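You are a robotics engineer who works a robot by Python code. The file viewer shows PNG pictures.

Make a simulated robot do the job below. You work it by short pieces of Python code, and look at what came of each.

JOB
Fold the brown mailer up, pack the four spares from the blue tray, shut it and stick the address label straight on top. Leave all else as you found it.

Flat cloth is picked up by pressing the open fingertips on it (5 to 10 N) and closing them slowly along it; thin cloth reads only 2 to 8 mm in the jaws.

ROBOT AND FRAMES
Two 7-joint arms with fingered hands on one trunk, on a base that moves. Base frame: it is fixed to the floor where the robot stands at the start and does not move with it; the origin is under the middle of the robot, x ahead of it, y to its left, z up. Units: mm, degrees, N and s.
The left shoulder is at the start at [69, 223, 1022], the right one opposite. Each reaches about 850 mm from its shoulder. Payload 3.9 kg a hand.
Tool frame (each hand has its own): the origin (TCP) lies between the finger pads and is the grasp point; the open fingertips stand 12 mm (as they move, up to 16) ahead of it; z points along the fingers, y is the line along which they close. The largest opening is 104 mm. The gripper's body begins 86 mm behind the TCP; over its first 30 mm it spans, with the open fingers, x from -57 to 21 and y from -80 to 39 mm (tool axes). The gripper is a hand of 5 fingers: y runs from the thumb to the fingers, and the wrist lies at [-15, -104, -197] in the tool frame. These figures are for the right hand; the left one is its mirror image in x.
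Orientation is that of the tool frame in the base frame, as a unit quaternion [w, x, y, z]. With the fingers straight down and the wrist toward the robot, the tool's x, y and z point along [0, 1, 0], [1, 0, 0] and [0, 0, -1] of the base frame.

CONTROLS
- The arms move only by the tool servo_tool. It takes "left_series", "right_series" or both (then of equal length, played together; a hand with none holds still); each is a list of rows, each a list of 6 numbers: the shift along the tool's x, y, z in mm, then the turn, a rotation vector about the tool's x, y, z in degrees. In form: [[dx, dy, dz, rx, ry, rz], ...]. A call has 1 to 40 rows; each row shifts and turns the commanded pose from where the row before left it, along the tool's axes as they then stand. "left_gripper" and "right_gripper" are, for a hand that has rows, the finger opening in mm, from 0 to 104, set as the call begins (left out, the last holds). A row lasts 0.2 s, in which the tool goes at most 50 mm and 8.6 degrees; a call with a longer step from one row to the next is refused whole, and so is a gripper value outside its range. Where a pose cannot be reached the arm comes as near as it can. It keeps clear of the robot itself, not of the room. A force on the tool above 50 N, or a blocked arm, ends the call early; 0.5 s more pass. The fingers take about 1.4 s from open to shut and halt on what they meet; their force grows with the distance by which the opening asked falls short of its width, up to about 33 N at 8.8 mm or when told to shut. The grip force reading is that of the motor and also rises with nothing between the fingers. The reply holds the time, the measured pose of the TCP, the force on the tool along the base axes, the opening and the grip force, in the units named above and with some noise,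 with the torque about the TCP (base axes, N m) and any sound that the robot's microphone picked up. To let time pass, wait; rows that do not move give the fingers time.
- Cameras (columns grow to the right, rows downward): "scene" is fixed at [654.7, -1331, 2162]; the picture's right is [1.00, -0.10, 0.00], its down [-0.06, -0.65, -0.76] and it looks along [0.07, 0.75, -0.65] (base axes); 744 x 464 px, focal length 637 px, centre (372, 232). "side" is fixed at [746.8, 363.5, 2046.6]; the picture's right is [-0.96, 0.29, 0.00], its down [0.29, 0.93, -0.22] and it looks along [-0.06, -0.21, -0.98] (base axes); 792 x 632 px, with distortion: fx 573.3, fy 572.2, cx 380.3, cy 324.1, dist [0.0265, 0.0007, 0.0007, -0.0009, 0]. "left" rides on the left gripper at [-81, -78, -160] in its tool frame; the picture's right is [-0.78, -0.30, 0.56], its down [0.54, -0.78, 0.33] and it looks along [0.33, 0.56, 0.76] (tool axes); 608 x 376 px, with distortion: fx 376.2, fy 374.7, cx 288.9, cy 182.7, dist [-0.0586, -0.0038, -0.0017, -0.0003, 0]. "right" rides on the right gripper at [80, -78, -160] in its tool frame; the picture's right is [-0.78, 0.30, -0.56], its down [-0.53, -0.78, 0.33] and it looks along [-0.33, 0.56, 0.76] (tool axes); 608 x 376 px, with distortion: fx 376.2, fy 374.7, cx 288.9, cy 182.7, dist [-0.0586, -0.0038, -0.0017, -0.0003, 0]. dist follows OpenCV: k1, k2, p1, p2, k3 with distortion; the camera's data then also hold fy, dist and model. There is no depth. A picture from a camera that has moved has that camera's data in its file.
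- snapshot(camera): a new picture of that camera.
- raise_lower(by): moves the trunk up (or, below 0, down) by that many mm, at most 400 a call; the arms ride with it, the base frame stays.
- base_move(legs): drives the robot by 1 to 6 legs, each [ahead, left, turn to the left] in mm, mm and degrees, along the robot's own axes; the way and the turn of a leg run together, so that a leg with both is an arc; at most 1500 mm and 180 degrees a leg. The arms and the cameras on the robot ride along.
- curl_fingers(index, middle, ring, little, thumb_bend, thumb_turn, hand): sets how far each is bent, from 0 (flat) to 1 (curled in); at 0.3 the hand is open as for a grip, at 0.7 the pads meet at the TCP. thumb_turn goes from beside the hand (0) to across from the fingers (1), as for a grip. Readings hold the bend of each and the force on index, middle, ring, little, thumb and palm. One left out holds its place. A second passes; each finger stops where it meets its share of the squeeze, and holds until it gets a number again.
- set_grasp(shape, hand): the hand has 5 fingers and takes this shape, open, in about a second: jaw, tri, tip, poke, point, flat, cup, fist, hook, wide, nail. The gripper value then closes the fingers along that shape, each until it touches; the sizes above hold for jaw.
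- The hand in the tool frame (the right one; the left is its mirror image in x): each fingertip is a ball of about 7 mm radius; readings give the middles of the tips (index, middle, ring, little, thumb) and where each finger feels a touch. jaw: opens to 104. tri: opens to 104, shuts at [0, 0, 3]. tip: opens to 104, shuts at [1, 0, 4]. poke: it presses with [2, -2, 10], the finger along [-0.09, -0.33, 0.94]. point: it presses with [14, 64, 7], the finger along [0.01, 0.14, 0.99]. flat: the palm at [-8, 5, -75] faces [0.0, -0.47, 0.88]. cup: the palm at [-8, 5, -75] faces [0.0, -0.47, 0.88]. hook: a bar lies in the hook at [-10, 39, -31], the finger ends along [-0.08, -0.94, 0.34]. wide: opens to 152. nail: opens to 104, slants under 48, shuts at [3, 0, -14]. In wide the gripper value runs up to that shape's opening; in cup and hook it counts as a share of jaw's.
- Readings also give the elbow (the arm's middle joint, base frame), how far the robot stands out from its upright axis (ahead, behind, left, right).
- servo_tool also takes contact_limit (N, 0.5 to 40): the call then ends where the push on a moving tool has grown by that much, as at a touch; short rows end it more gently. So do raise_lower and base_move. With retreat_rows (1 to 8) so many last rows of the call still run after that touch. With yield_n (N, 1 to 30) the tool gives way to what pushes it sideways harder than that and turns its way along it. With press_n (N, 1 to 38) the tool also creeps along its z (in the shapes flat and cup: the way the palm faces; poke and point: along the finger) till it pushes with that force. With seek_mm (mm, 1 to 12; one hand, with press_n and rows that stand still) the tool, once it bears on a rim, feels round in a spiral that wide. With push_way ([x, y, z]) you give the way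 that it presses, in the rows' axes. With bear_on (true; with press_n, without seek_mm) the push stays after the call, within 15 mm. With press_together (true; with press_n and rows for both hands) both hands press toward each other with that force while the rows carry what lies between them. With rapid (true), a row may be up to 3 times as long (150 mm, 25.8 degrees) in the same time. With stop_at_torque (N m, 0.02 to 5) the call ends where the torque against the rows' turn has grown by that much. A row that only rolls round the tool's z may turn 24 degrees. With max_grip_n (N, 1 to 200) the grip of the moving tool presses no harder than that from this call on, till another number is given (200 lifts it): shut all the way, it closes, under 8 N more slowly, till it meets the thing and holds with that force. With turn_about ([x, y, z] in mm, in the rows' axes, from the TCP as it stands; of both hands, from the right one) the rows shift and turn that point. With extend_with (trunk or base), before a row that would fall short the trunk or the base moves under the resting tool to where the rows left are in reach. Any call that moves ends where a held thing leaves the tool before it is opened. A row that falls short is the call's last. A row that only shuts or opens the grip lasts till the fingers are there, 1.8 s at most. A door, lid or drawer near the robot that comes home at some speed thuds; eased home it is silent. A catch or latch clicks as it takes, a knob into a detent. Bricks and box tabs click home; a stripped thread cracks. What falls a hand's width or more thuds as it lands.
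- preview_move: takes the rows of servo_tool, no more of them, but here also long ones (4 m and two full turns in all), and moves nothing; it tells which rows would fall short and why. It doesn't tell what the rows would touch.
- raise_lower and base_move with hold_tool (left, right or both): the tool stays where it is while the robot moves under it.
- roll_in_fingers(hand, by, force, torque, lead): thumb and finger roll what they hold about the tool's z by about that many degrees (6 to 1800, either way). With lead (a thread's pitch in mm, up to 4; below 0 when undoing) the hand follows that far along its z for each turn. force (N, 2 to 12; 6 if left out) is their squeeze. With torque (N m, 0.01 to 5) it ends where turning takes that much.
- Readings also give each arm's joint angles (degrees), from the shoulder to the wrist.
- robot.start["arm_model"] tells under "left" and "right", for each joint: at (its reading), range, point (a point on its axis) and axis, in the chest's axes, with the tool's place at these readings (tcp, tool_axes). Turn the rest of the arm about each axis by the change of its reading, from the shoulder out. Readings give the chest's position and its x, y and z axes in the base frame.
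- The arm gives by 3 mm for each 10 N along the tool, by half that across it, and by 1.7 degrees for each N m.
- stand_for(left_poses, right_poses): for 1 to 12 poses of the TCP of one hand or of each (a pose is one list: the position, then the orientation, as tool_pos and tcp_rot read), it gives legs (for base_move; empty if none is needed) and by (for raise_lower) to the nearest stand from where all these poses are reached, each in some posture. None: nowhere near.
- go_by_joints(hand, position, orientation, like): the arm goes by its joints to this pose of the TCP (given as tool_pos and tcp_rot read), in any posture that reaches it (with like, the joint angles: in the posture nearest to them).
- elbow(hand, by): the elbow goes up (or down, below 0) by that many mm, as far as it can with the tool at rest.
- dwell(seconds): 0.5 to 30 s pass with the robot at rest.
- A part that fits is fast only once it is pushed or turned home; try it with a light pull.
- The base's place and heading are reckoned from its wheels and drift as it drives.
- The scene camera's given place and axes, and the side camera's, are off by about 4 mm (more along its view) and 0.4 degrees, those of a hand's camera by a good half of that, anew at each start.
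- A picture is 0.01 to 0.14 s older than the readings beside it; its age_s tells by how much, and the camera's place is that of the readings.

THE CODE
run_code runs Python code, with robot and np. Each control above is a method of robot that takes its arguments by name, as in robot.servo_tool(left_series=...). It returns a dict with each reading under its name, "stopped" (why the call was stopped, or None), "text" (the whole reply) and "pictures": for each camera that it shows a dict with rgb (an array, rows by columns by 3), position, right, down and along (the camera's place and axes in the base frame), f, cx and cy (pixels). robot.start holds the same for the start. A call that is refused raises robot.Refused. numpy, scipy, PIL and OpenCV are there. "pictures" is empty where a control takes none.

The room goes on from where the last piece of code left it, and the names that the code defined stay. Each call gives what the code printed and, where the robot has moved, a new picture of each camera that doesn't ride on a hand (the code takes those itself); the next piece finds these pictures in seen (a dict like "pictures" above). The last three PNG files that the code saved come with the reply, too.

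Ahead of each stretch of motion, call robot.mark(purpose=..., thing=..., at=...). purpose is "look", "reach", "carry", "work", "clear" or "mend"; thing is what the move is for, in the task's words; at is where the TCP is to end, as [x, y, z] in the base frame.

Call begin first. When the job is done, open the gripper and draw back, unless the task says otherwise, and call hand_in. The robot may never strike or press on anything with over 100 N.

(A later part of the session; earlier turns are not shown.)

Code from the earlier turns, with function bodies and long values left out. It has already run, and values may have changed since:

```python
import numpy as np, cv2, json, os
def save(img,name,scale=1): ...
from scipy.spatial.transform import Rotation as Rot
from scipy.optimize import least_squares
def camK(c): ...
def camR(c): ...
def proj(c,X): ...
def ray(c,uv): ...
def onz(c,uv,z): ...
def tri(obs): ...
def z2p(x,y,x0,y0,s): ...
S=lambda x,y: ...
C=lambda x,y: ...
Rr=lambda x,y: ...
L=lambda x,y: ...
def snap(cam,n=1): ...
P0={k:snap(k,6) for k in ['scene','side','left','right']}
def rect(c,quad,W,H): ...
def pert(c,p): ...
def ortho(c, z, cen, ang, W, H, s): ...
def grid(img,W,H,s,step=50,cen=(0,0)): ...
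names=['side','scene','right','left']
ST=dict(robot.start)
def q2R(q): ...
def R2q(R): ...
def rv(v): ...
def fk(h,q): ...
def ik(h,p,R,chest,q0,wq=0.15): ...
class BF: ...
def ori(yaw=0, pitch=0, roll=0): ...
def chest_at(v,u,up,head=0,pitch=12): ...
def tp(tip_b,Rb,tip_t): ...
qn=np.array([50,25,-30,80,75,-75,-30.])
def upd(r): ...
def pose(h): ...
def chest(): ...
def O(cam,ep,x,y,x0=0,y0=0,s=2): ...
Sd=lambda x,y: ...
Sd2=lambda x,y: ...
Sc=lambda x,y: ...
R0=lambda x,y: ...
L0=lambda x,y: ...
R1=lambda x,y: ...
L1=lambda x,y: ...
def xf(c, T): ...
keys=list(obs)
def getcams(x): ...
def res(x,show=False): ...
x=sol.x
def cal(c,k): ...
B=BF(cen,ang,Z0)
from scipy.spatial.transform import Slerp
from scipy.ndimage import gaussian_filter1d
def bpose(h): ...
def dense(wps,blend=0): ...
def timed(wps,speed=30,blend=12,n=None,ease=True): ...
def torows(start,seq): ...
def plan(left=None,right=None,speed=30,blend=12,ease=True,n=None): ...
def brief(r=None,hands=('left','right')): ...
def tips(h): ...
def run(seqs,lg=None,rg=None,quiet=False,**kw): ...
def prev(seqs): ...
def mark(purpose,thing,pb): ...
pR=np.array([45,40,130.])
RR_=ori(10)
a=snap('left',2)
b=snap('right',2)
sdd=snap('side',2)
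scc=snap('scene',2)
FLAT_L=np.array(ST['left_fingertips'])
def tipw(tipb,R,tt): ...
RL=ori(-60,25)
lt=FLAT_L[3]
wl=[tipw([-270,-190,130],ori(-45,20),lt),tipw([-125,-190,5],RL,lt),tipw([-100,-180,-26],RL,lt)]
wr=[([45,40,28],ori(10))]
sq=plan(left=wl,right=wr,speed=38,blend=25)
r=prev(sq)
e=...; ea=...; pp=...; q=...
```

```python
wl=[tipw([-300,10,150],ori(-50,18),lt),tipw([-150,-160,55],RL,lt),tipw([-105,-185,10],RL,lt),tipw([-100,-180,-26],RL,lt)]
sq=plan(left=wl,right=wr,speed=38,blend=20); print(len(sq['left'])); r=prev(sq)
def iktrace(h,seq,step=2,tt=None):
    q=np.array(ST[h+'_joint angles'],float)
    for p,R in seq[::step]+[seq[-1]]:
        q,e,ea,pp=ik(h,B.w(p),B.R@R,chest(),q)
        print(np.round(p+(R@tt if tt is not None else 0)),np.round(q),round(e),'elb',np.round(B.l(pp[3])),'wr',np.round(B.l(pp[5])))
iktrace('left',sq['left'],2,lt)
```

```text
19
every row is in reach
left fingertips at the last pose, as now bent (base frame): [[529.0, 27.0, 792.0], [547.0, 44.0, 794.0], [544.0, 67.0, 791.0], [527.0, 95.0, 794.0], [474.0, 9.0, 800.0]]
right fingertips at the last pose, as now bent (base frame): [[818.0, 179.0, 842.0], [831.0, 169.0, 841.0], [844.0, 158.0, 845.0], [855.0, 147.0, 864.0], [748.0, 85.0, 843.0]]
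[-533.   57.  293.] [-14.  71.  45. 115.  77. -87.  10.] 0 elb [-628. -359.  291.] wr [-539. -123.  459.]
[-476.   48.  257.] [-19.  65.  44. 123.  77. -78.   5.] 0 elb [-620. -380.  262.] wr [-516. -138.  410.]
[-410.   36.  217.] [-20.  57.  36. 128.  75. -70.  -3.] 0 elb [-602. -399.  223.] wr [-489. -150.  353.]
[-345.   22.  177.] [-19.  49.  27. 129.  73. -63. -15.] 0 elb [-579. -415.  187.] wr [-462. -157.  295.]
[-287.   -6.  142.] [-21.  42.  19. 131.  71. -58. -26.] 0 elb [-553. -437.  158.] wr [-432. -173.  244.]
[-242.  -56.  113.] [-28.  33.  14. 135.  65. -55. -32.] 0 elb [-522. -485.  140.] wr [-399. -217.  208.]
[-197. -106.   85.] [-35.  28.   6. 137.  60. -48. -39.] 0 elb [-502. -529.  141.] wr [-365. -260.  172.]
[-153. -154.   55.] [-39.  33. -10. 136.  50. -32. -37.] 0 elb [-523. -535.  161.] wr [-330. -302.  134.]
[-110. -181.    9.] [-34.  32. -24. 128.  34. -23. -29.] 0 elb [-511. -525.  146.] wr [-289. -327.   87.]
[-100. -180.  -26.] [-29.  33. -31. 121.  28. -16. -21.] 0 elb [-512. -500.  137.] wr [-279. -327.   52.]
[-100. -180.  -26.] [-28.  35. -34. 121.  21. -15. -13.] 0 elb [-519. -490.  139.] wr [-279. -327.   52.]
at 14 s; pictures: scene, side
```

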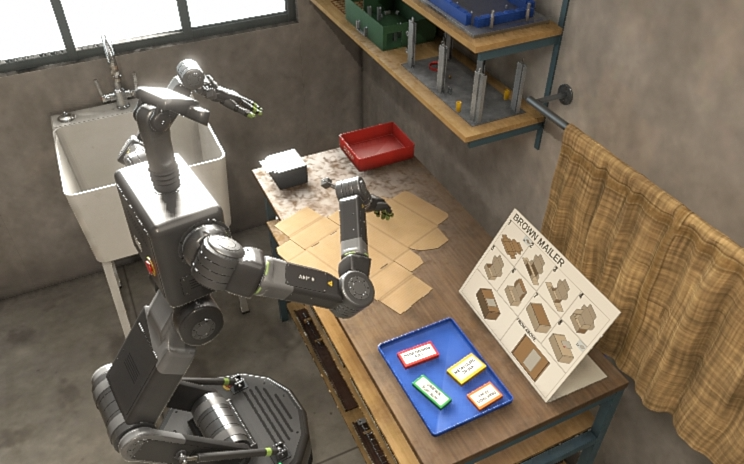

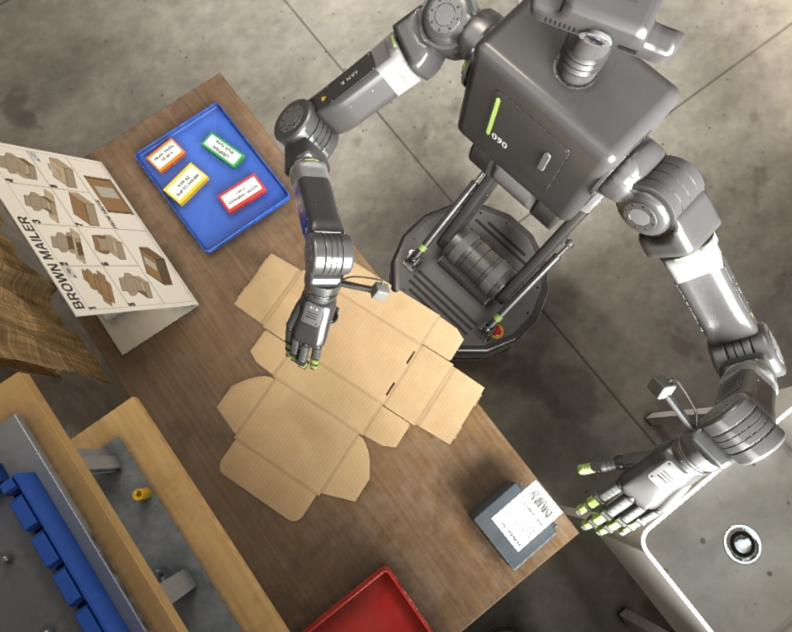

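```python
mark('reach','front wall of the mailer',wl[-1][0])
r=run(sq,rg=16)
mark('work','hold the mailer base down',[45,40,10])
r=upd(robot.servo_tool(right_series=[[0,0,4,0,0,0],[0,0,3,0,0,0]]+[[0]*6]*6,press_n=6,bear_on=True)); brief(r,['right']); print(tips('right'))
a=snap('left',2); b=snap('right',2)
save(np.vstack([a['rgb'],b['rgb']]),'a.png',2)
```

```text
# left joints allow a turn about the tool's z of: [270.0, -20.0]
  # right joints allow a turn about the tool's z of: [100.0, -110.0]
left p [-113.9 -248.   -80.9] F [1.  0.1 0.3] w 0.1 ff [0.0, 0.0, 0.1, 0.0, 0.0, 0.1] q [-38.  12. -13. 121.  55. -34. -64.]
right p [44.  38.8 25.8] F [ 0.1 -0.8 -0.2] w 17.5 ff [0.0, 0.0, 0.0, 0.1, 0.0, 0.0] q [ 49.  22. -60.  90.  31. -69.  35.]
  # left_mean force: [0.06, 0.11, -0.13]
  # right_mean force: [0.24, -1.23, 6.18]
  # right_touch: [-, -, -, -, [2.9, -18.3, 11.7]]
  # right joints allow a turn about the tool's z of: [120.0, -110.0]
right p [43.8 40.5 16.9] F [ 1.2 -0.5  5.3] w 17.4 ff [0.0, 0.0, 0.0, 0.0, 5.5, 0.0] q [ 48.  22. -60.  89.  30. -67.  35.]
[[35.  54.1 13.1]
 [51.4 58.9 12.2]
 [67.1 61.1 16.7]
 [82.8 65.9 28.9]
 [46.7 24.8 13.7]]
at 21 s; pictures: scene, side, a.png
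```

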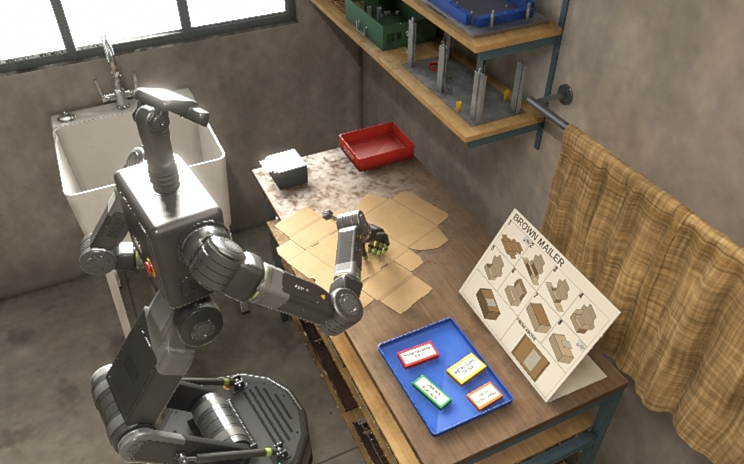

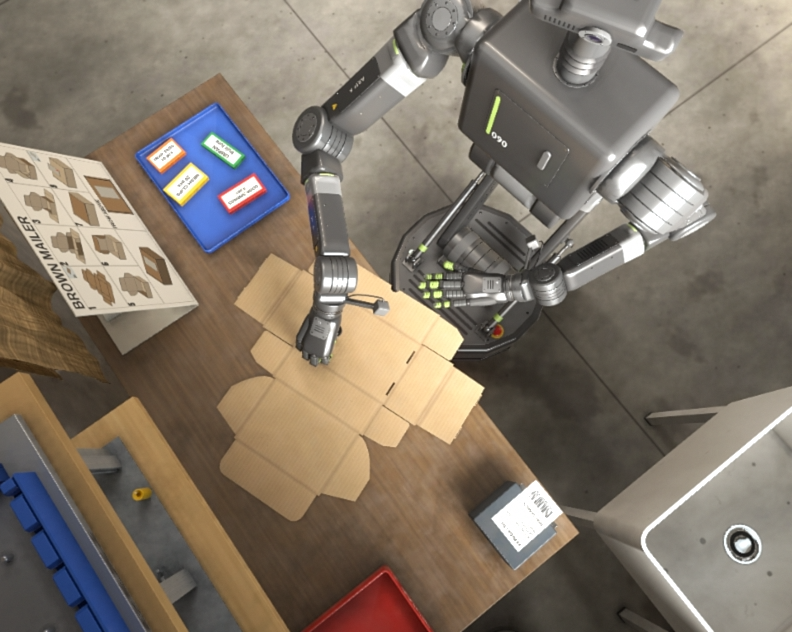

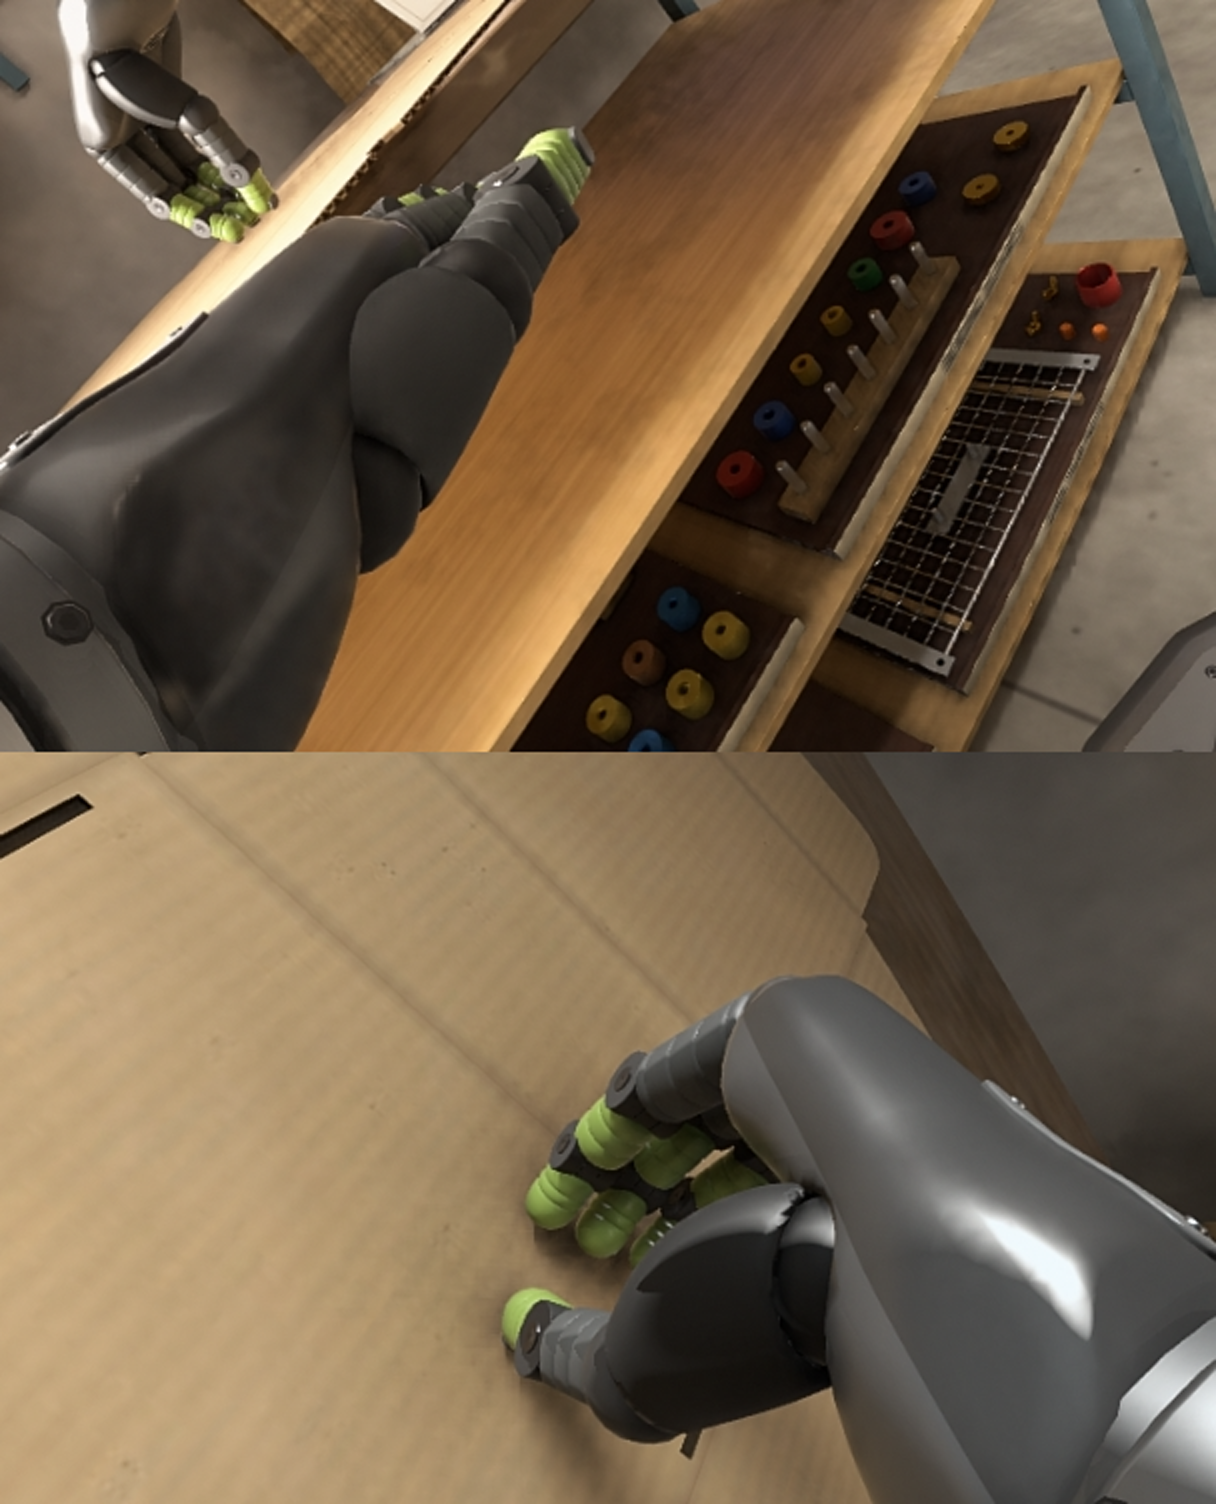

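```python
ztouch=B.o[2]+16.9-11.7; print(ztouch)
def res2(x): return np.r_[res(x),(x[0]-ztouch)/0.2]
sol=least_squares(res2,x,loss='soft_l1'); x=sol.x
np.set_printoptions(precision=2); print(x[0],x[1:25].reshape(4,6),x[25:28],sol.cost); np.set_printoptions(precision=1)
CP=dict(zip(names,x[1:25].reshape(4,6))); TO=x[25:28].copy(); PT=dict(zip(keys,x[28:].reshape(-1,3)))
cen=np.mean([PT[k][:2] for k in ('slotBL','slotFL','slotBR','slotFR')],0)
d=PT['Rflap F']+PT['Rflap B']-PT['Lflap F']-PT['Lflap B']; ang=np.degrees(np.arctan2(d[1],d[0]))+90
Z0=x[0]; B=BF(cen,ang,Z0); print(cen,ang,Z0)
for k in keys: print(k,B.l(PT[k]))
# panel model (box frame, z=0 is the inner face of the base)
def panels(a):
    g=lambda k:a.get(k,0.0); out={}
    def H(p,ax,deg):
        R=rv(np.array(ax)*deg); p=np.array(p,float); M=np.eye(4); M[:3,:3]=R; M[:3,3]=p-R@p; return M
    def put(n,M,poly): out[n]=np.c_[np.array(poly,float),np.zeros(len(poly))]@M[:3,:3].T+M[:3,3]
    I=np.eye(4); I[:3,:3]=rv([0,0,g('yaw')]); I[:3,3]=[g('du'),g('dv'),0]
    put('base',I,[(-117.5,-76.5),(117.5,-76.5),(117.5,76.5),(-117.5,76.5)])
    for n,s in(('front',-1),('back',1)):
        M=I@H([0,s*76.5,0],[s,0,0],g(n)); put(n,M,[(-115,s*76.5),(115,s*76.5),(115,s*154),(-115,s*154)])
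        for m,t in(('L',-1),('R',1)):
            put(n+m,M@H([t*115,0,0],[0,-t,0],g(n+m)),[(t*115,s*79.5),(t*187,s*80),(t*187,s*136),(t*164,s*148.5),(t*115,s*151.5)])
    Ml=M@H([0,154,0],[1,0,0],g('lid')); put('lid',Ml,[(-107,154),(107,154),(107,303),(-107,303)])
    put('tuck',Ml@H([0,303,0],[1,0,0],g('tuck')),[(-102,303),(102,303),(102,358),(97,370),(85,375),(-85,375),(-97,370),(-102,358)])
    for m,t in(('L',-1),('R',1)):
        put('wing'+m,Ml@H([t*107,0,0],[0,-t,0],g('wing'+m)),[(t*107,157),(t*122,160),(t*140,171),(t*158,190),(t*175.5,219),(t*175.5,272),(t*107,297)])
        M=I@H([t*117.5,0,0],[0,-t,0],g('side'+m)); put('side'+m,M,[(t*117.5,-77.5),(t*196,-77.5),(t*196,77.5),(t*117.5,77.5)])
        M=M@H([t*196,0,0],[0,-t,0],g('in'+m)/2); put('spine'+m,M,[(t*196,-73.5),(t*202,-73.5),(t*202,73.5),(t*196,73.5)])
        M=M@H([t*202,0,0],[0,-t,0],g('in'+m)/2); put('in'+m,M,[(t*202,-73.5),(t*278.5,-70.5),(t*278.5,70.5),(t*202,73.5)])
    return out
def overlay(c,a,s=2,box=None,only=None):
    img=c['rgb']; x0=y0=0
    if box: x0,y0,x1,y1=box; img=img[y0:y1,x0:x1]
    img=cv2.resize(img,None,fx=s,fy=s,interpolation=cv2.INTER_CUBIC)
    if a is None: return img
    for n,poly in panels(a).items():
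        if only and n not in only: continue
        pp=np.vstack([np.linspace(poly[i],poly[(i+1)%len(poly)],12) for i in range(len(poly))]); W=B.w(pp)
        Y=(W-c['position'])@camR(c).T; ok=(Y[:,2]>20)&(np.hypot(Y[:,0],Y[:,1])<1.3*Y[:,2])
        uv=(proj(c,W)-[x0,y0]+0.5)*s-0.5
        for i in range(len(uv)-1):
            if ok[i] and ok[i+1]: cv2.line(img,tuple(int(round(t)) for t in uv[i]),tuple(int(round(t)) for t in uv[i+1]),(0,255,255),1,cv2.LINE_AA)
    return img
def look(n=2):
    global CAM
    CAM={k:cal(snap(k,n),k) for k in names}; return CAM
SB=(200,220,520,550); CB=(255,130,475,330)
def show(a=None,only=None):
    save(overlay(CAM['side'],a,4,SB,only),'a.png'); save(overlay(CAM['scene'],a,5,CB,only),'b.png')
    save(np.vstack([overlay(CAM[k],a,2,None,only) for k in('left','right')]),'c.png')
look(); show({})
sd=cal(P0['side'],'side'); sc=cal(P0['scene'],'scene')
print('edge',B.l(onz(sd,[[221,73],[578.3,532.6]],Z0-2)))
```

```text
823.6839517106852
823.6689691721857 [[ 0.41  0.03 -1.25 -0.05  0.05  0.36]
 [-0.36 -1.78  3.39 -0.32 -0.07  0.14]
 [ 1.08  0.18  4.54  0.   -0.13  0.03]
 [-0.84  0.19 -6.5  -0.   -0.04 -0.29]] [-4.2   3.81  0.13] 25.196820664909662
[724.6 137.6] 40.419319908287235 823.6689691721857
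base FR [116.  -78.1  -0. ]
base FL [-116.3  -77.8    0. ]
base BR [116.2  77.9  -0. ]
base BL [-116.7   78.2   -0. ]
Rflap F [278.4 -70.1  -0. ]
Rflap B [278.4  70.    0. ]
Lflap F [-278.5  -70.1   -0. ]
Lflap B [-278.5   70.    -0. ]
lid wingL [-175.8  271.8   -0. ]
lid wingR [174.8 272.2  -0. ]
slotBL [-111.3   40.     0. ]
slotFL [-111.5  -40.6    0.1]
slotBR [111.2  40.7  -0. ]
slotFR [111.6 -40.1   0. ]
ear BL [-187.1  135.8   -0. ]
*table [-587.8   76.3   -6. ]
*lab FL [-482.4  174.4   73.2]
*lab FR [-410.   151.6   72.6]
*lab NR [-446.    43.2   71.9]
*lab NL [-518.2   67.1   70.7]
*disp FR [-382.5  169.2   69.6]
*disp NR [-417.2   69.1   67.2]
*disp NL [-527.3  106.1   68.9]
edge [[ 643.2 -378.6   -2. ]
 [-586.5   77.1   -2. ]]
at 21 s; pictures: a.png, b.png, c.png
```

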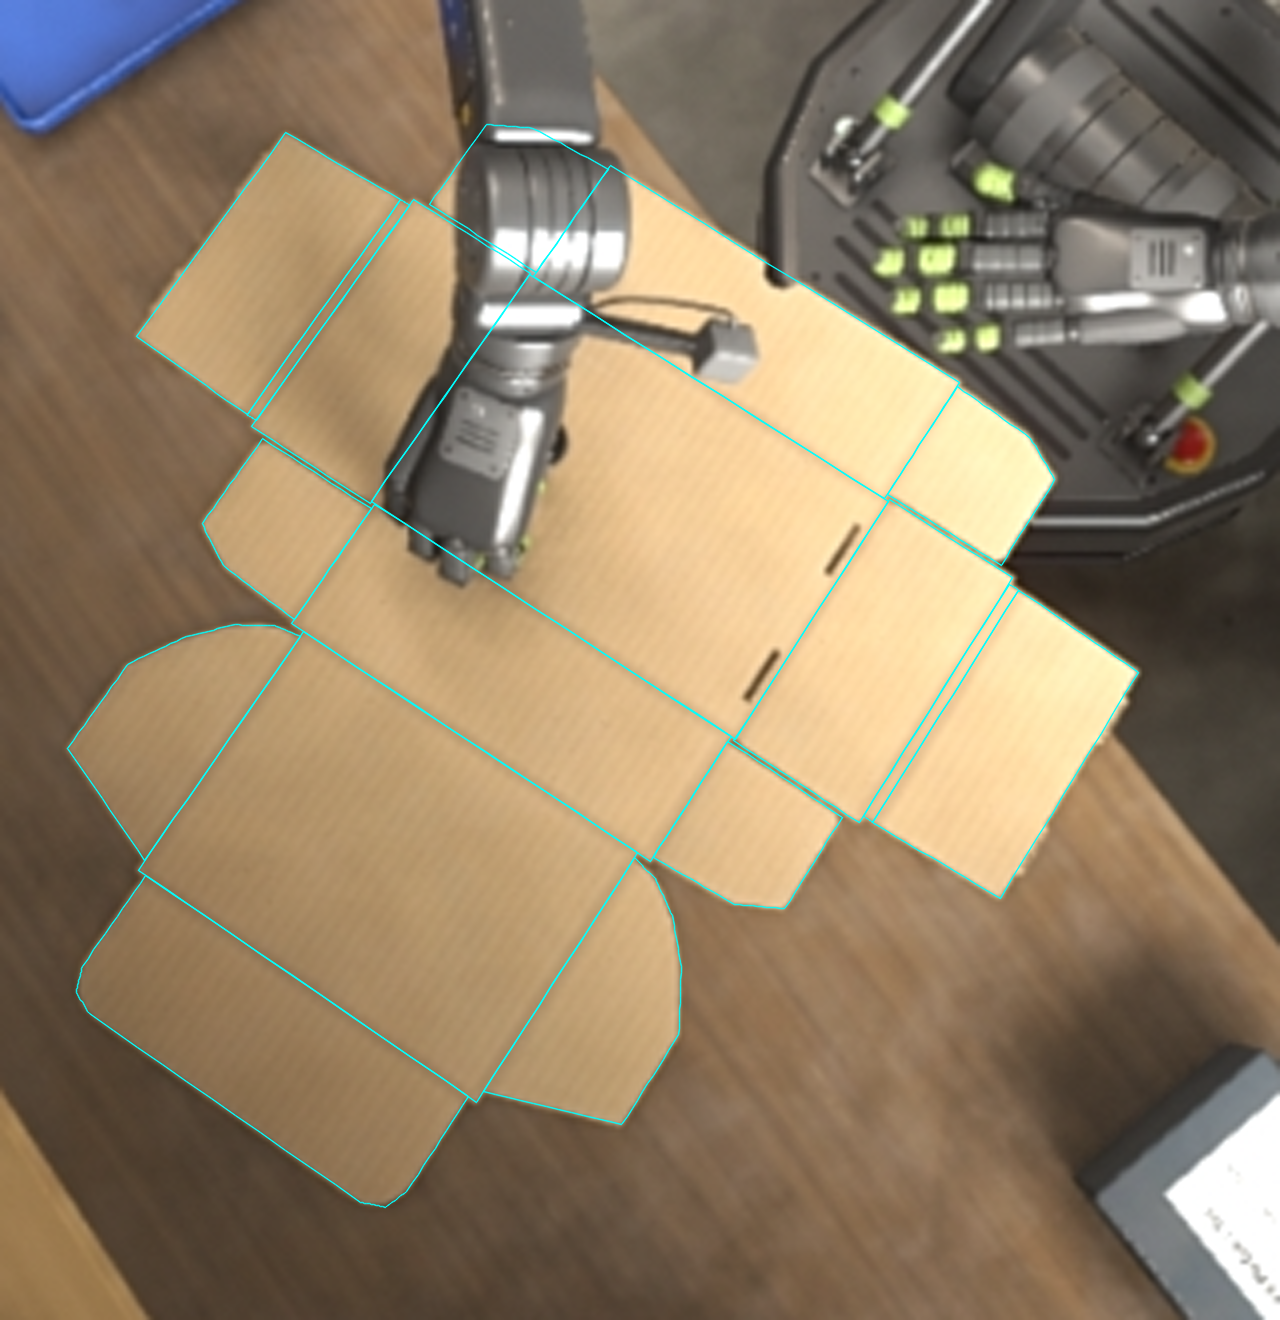

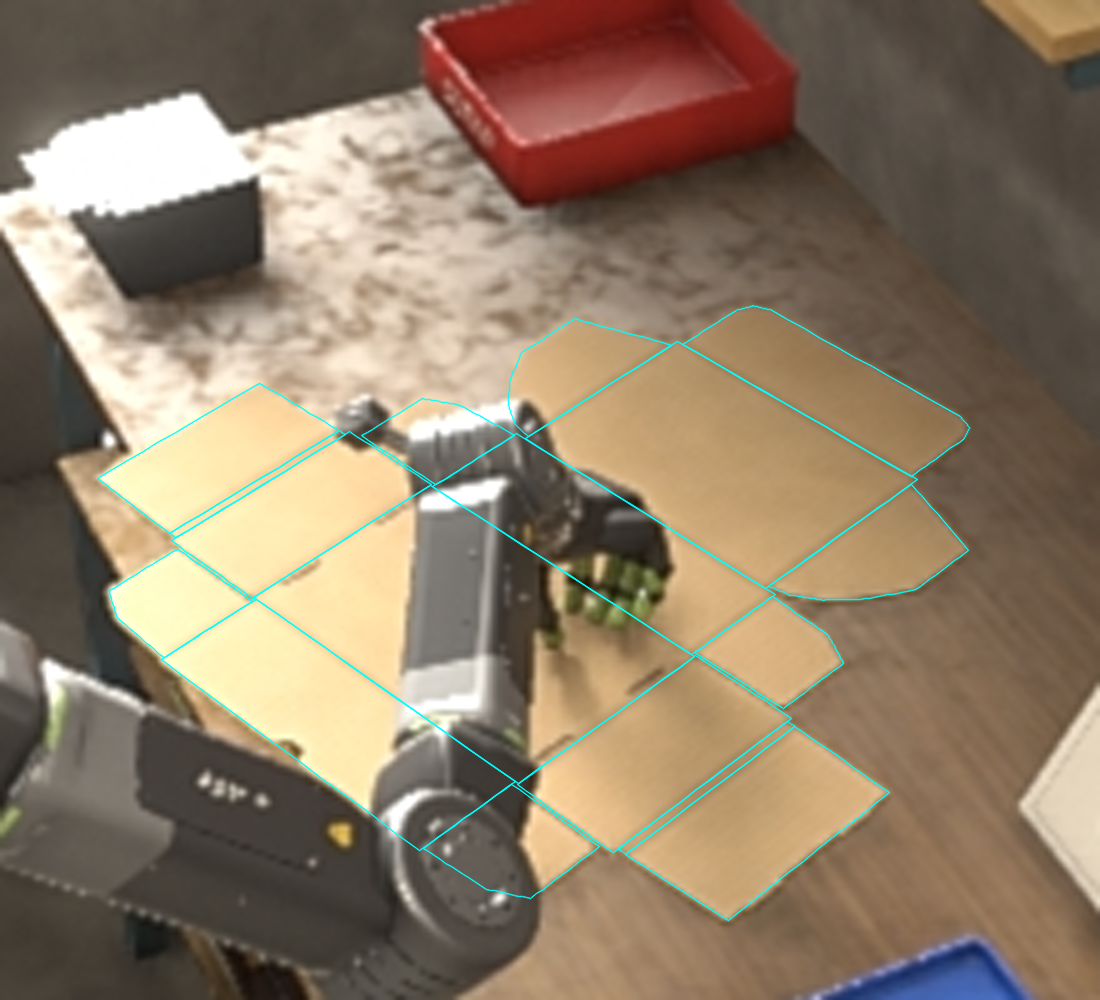

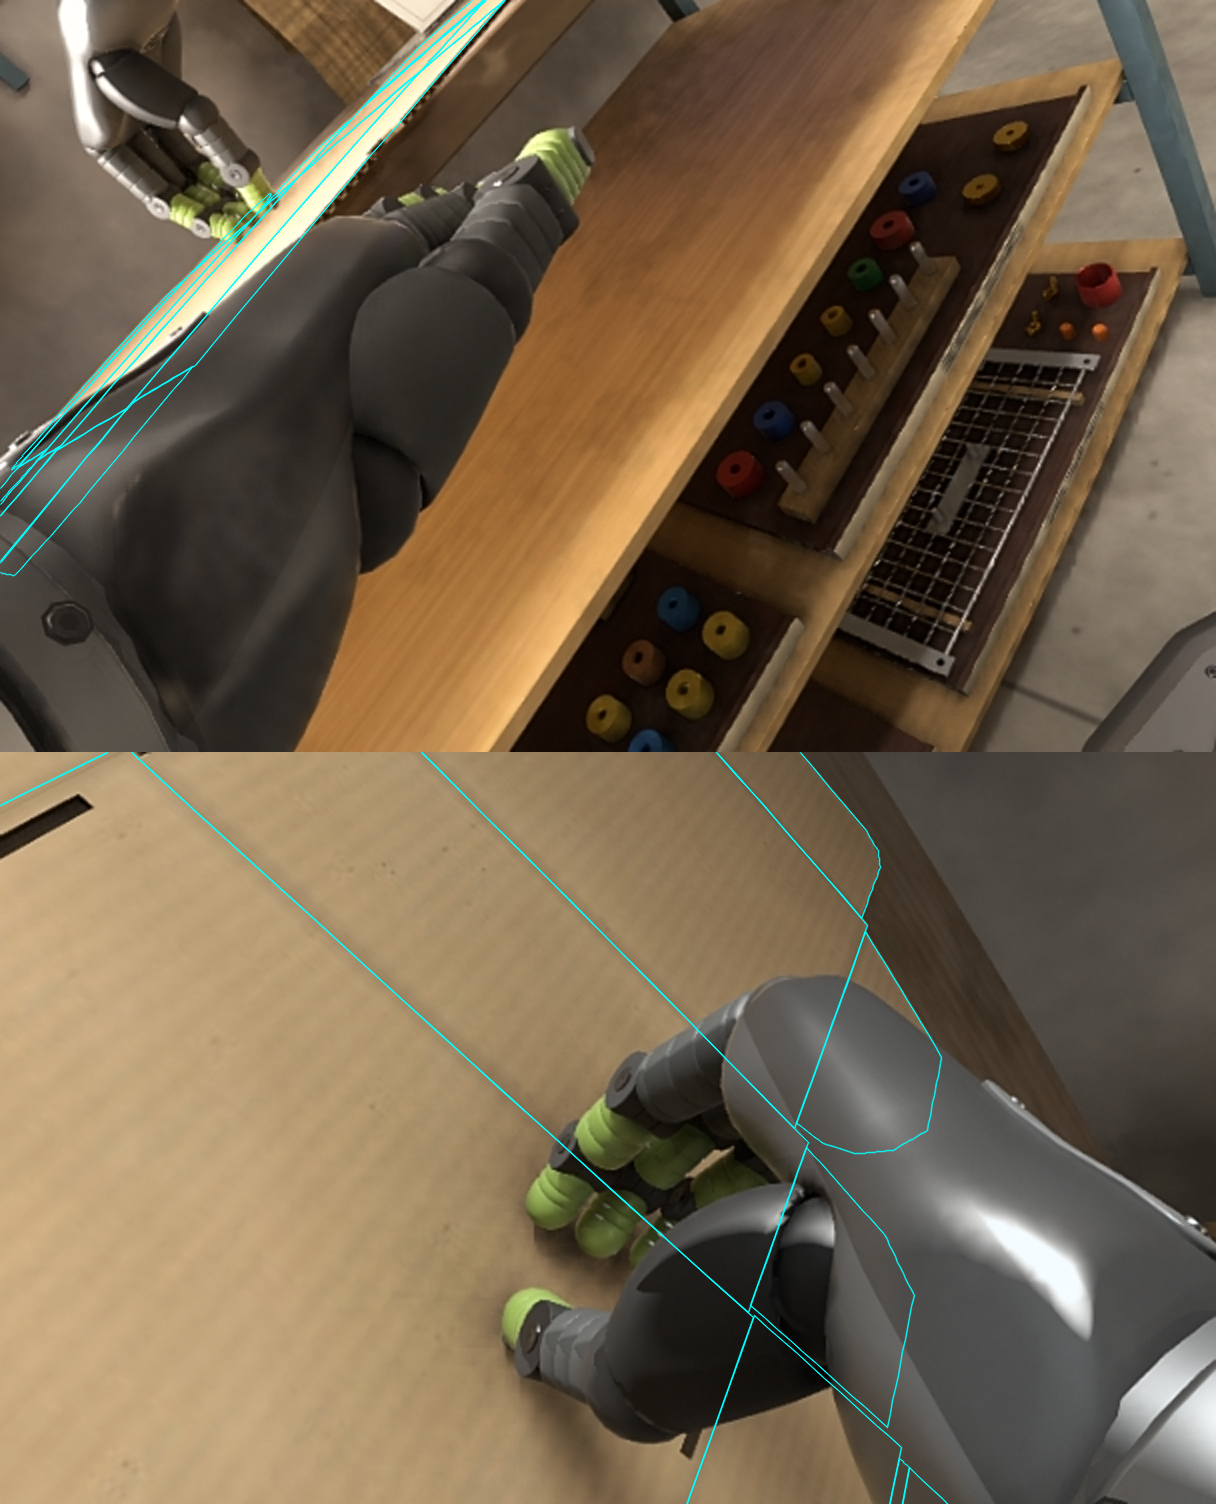

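```python
def arcF(th,u,r=58,off=10):
    t=np.radians(th); return np.array([u,-76.5-r*np.cos(t)-off*np.sin(t),r*np.sin(t)-off*np.cos(t)])
wl=[tipw([-87,-140,-27],RL,lt)]+[tipw(arcF(t,-85),RL,lt) for t in list(range(-5,118,8))+[118]]
sq=plan(left=wl,speed=13,blend=4); print(len(sq['left'])); r=prev(sq)
mark('work','fold the front wall up',wl[-1][0])
if 'every row' in r['text']:
    r=run(sq); print(tips('left'))
    r=upd(robot.dwell(seconds=1)); brief(r)
    look(); show({'front':118},['front','frontL','frontR','base'])
```

```text
16
every row is in reach
left fingertips at the last pose, as now bent (base frame): [[626.0, 94.0, 878.0], [645.0, 110.0, 883.0], [643.0, 135.0, 884.0], [626.0, 163.0, 882.0], [574.0, 81.0, 888.0]]
  # left_touch: [-, -, [38.4, 106.4, -24.8], [59.6, 79.1, -46.1], -]
  # right_touch: [-, -, -, -, [2.3, -18.5, 12.3]]
  # left joints allow a turn about the tool's z of: [280.0, -20.0]
left p [-101.7 -132.3   -3.2] F [-2.7 -6.  -4.7] w 0.1 ff [0.0, 0.1, 2.7, 5.1, 0.0, 0.0] q [-16.  13. -10. 126.  45. -54. -40.]
[[ -29.  -103.3   56.8]
 [ -30.5  -79.7   59.1]
 [ -49.7  -63.7   61.3]
 [ -84.3  -59.1   65.2]
 [ -54.7 -152.9   63.1]]
  # left_mean force: [-6.81, -1.34, -4.28]
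  # left_touch: [-, -, [37.4, 98.8, -28.3], [60.2, 81.0, -34.1], -]
  # right_mean force: [7.21, 4.85, 12.69]
  # right_touch: [-, -, -, -, [1.6, -22.9, 12.0]]
left p [-101.9 -133.    -2.6] F [-3.5 -6.9 -4.6] w 0.1 ff [0.1, 0.2, 3.3, 4.4, 0.0, 0.1] q [-16.  12. -10. 126.  45. -54. -39.]
right p [46.3 46.6 30.7] F [ 3.  7. 11.] w 20.3 ff [0.0, 0.1, 0.0, 0.1, 13.9, 0.0] q [ 50.  22. -59.  90.  31. -69.  35.]
at 26 s; pictures: scene, side, a.png, b.png, c.png
```

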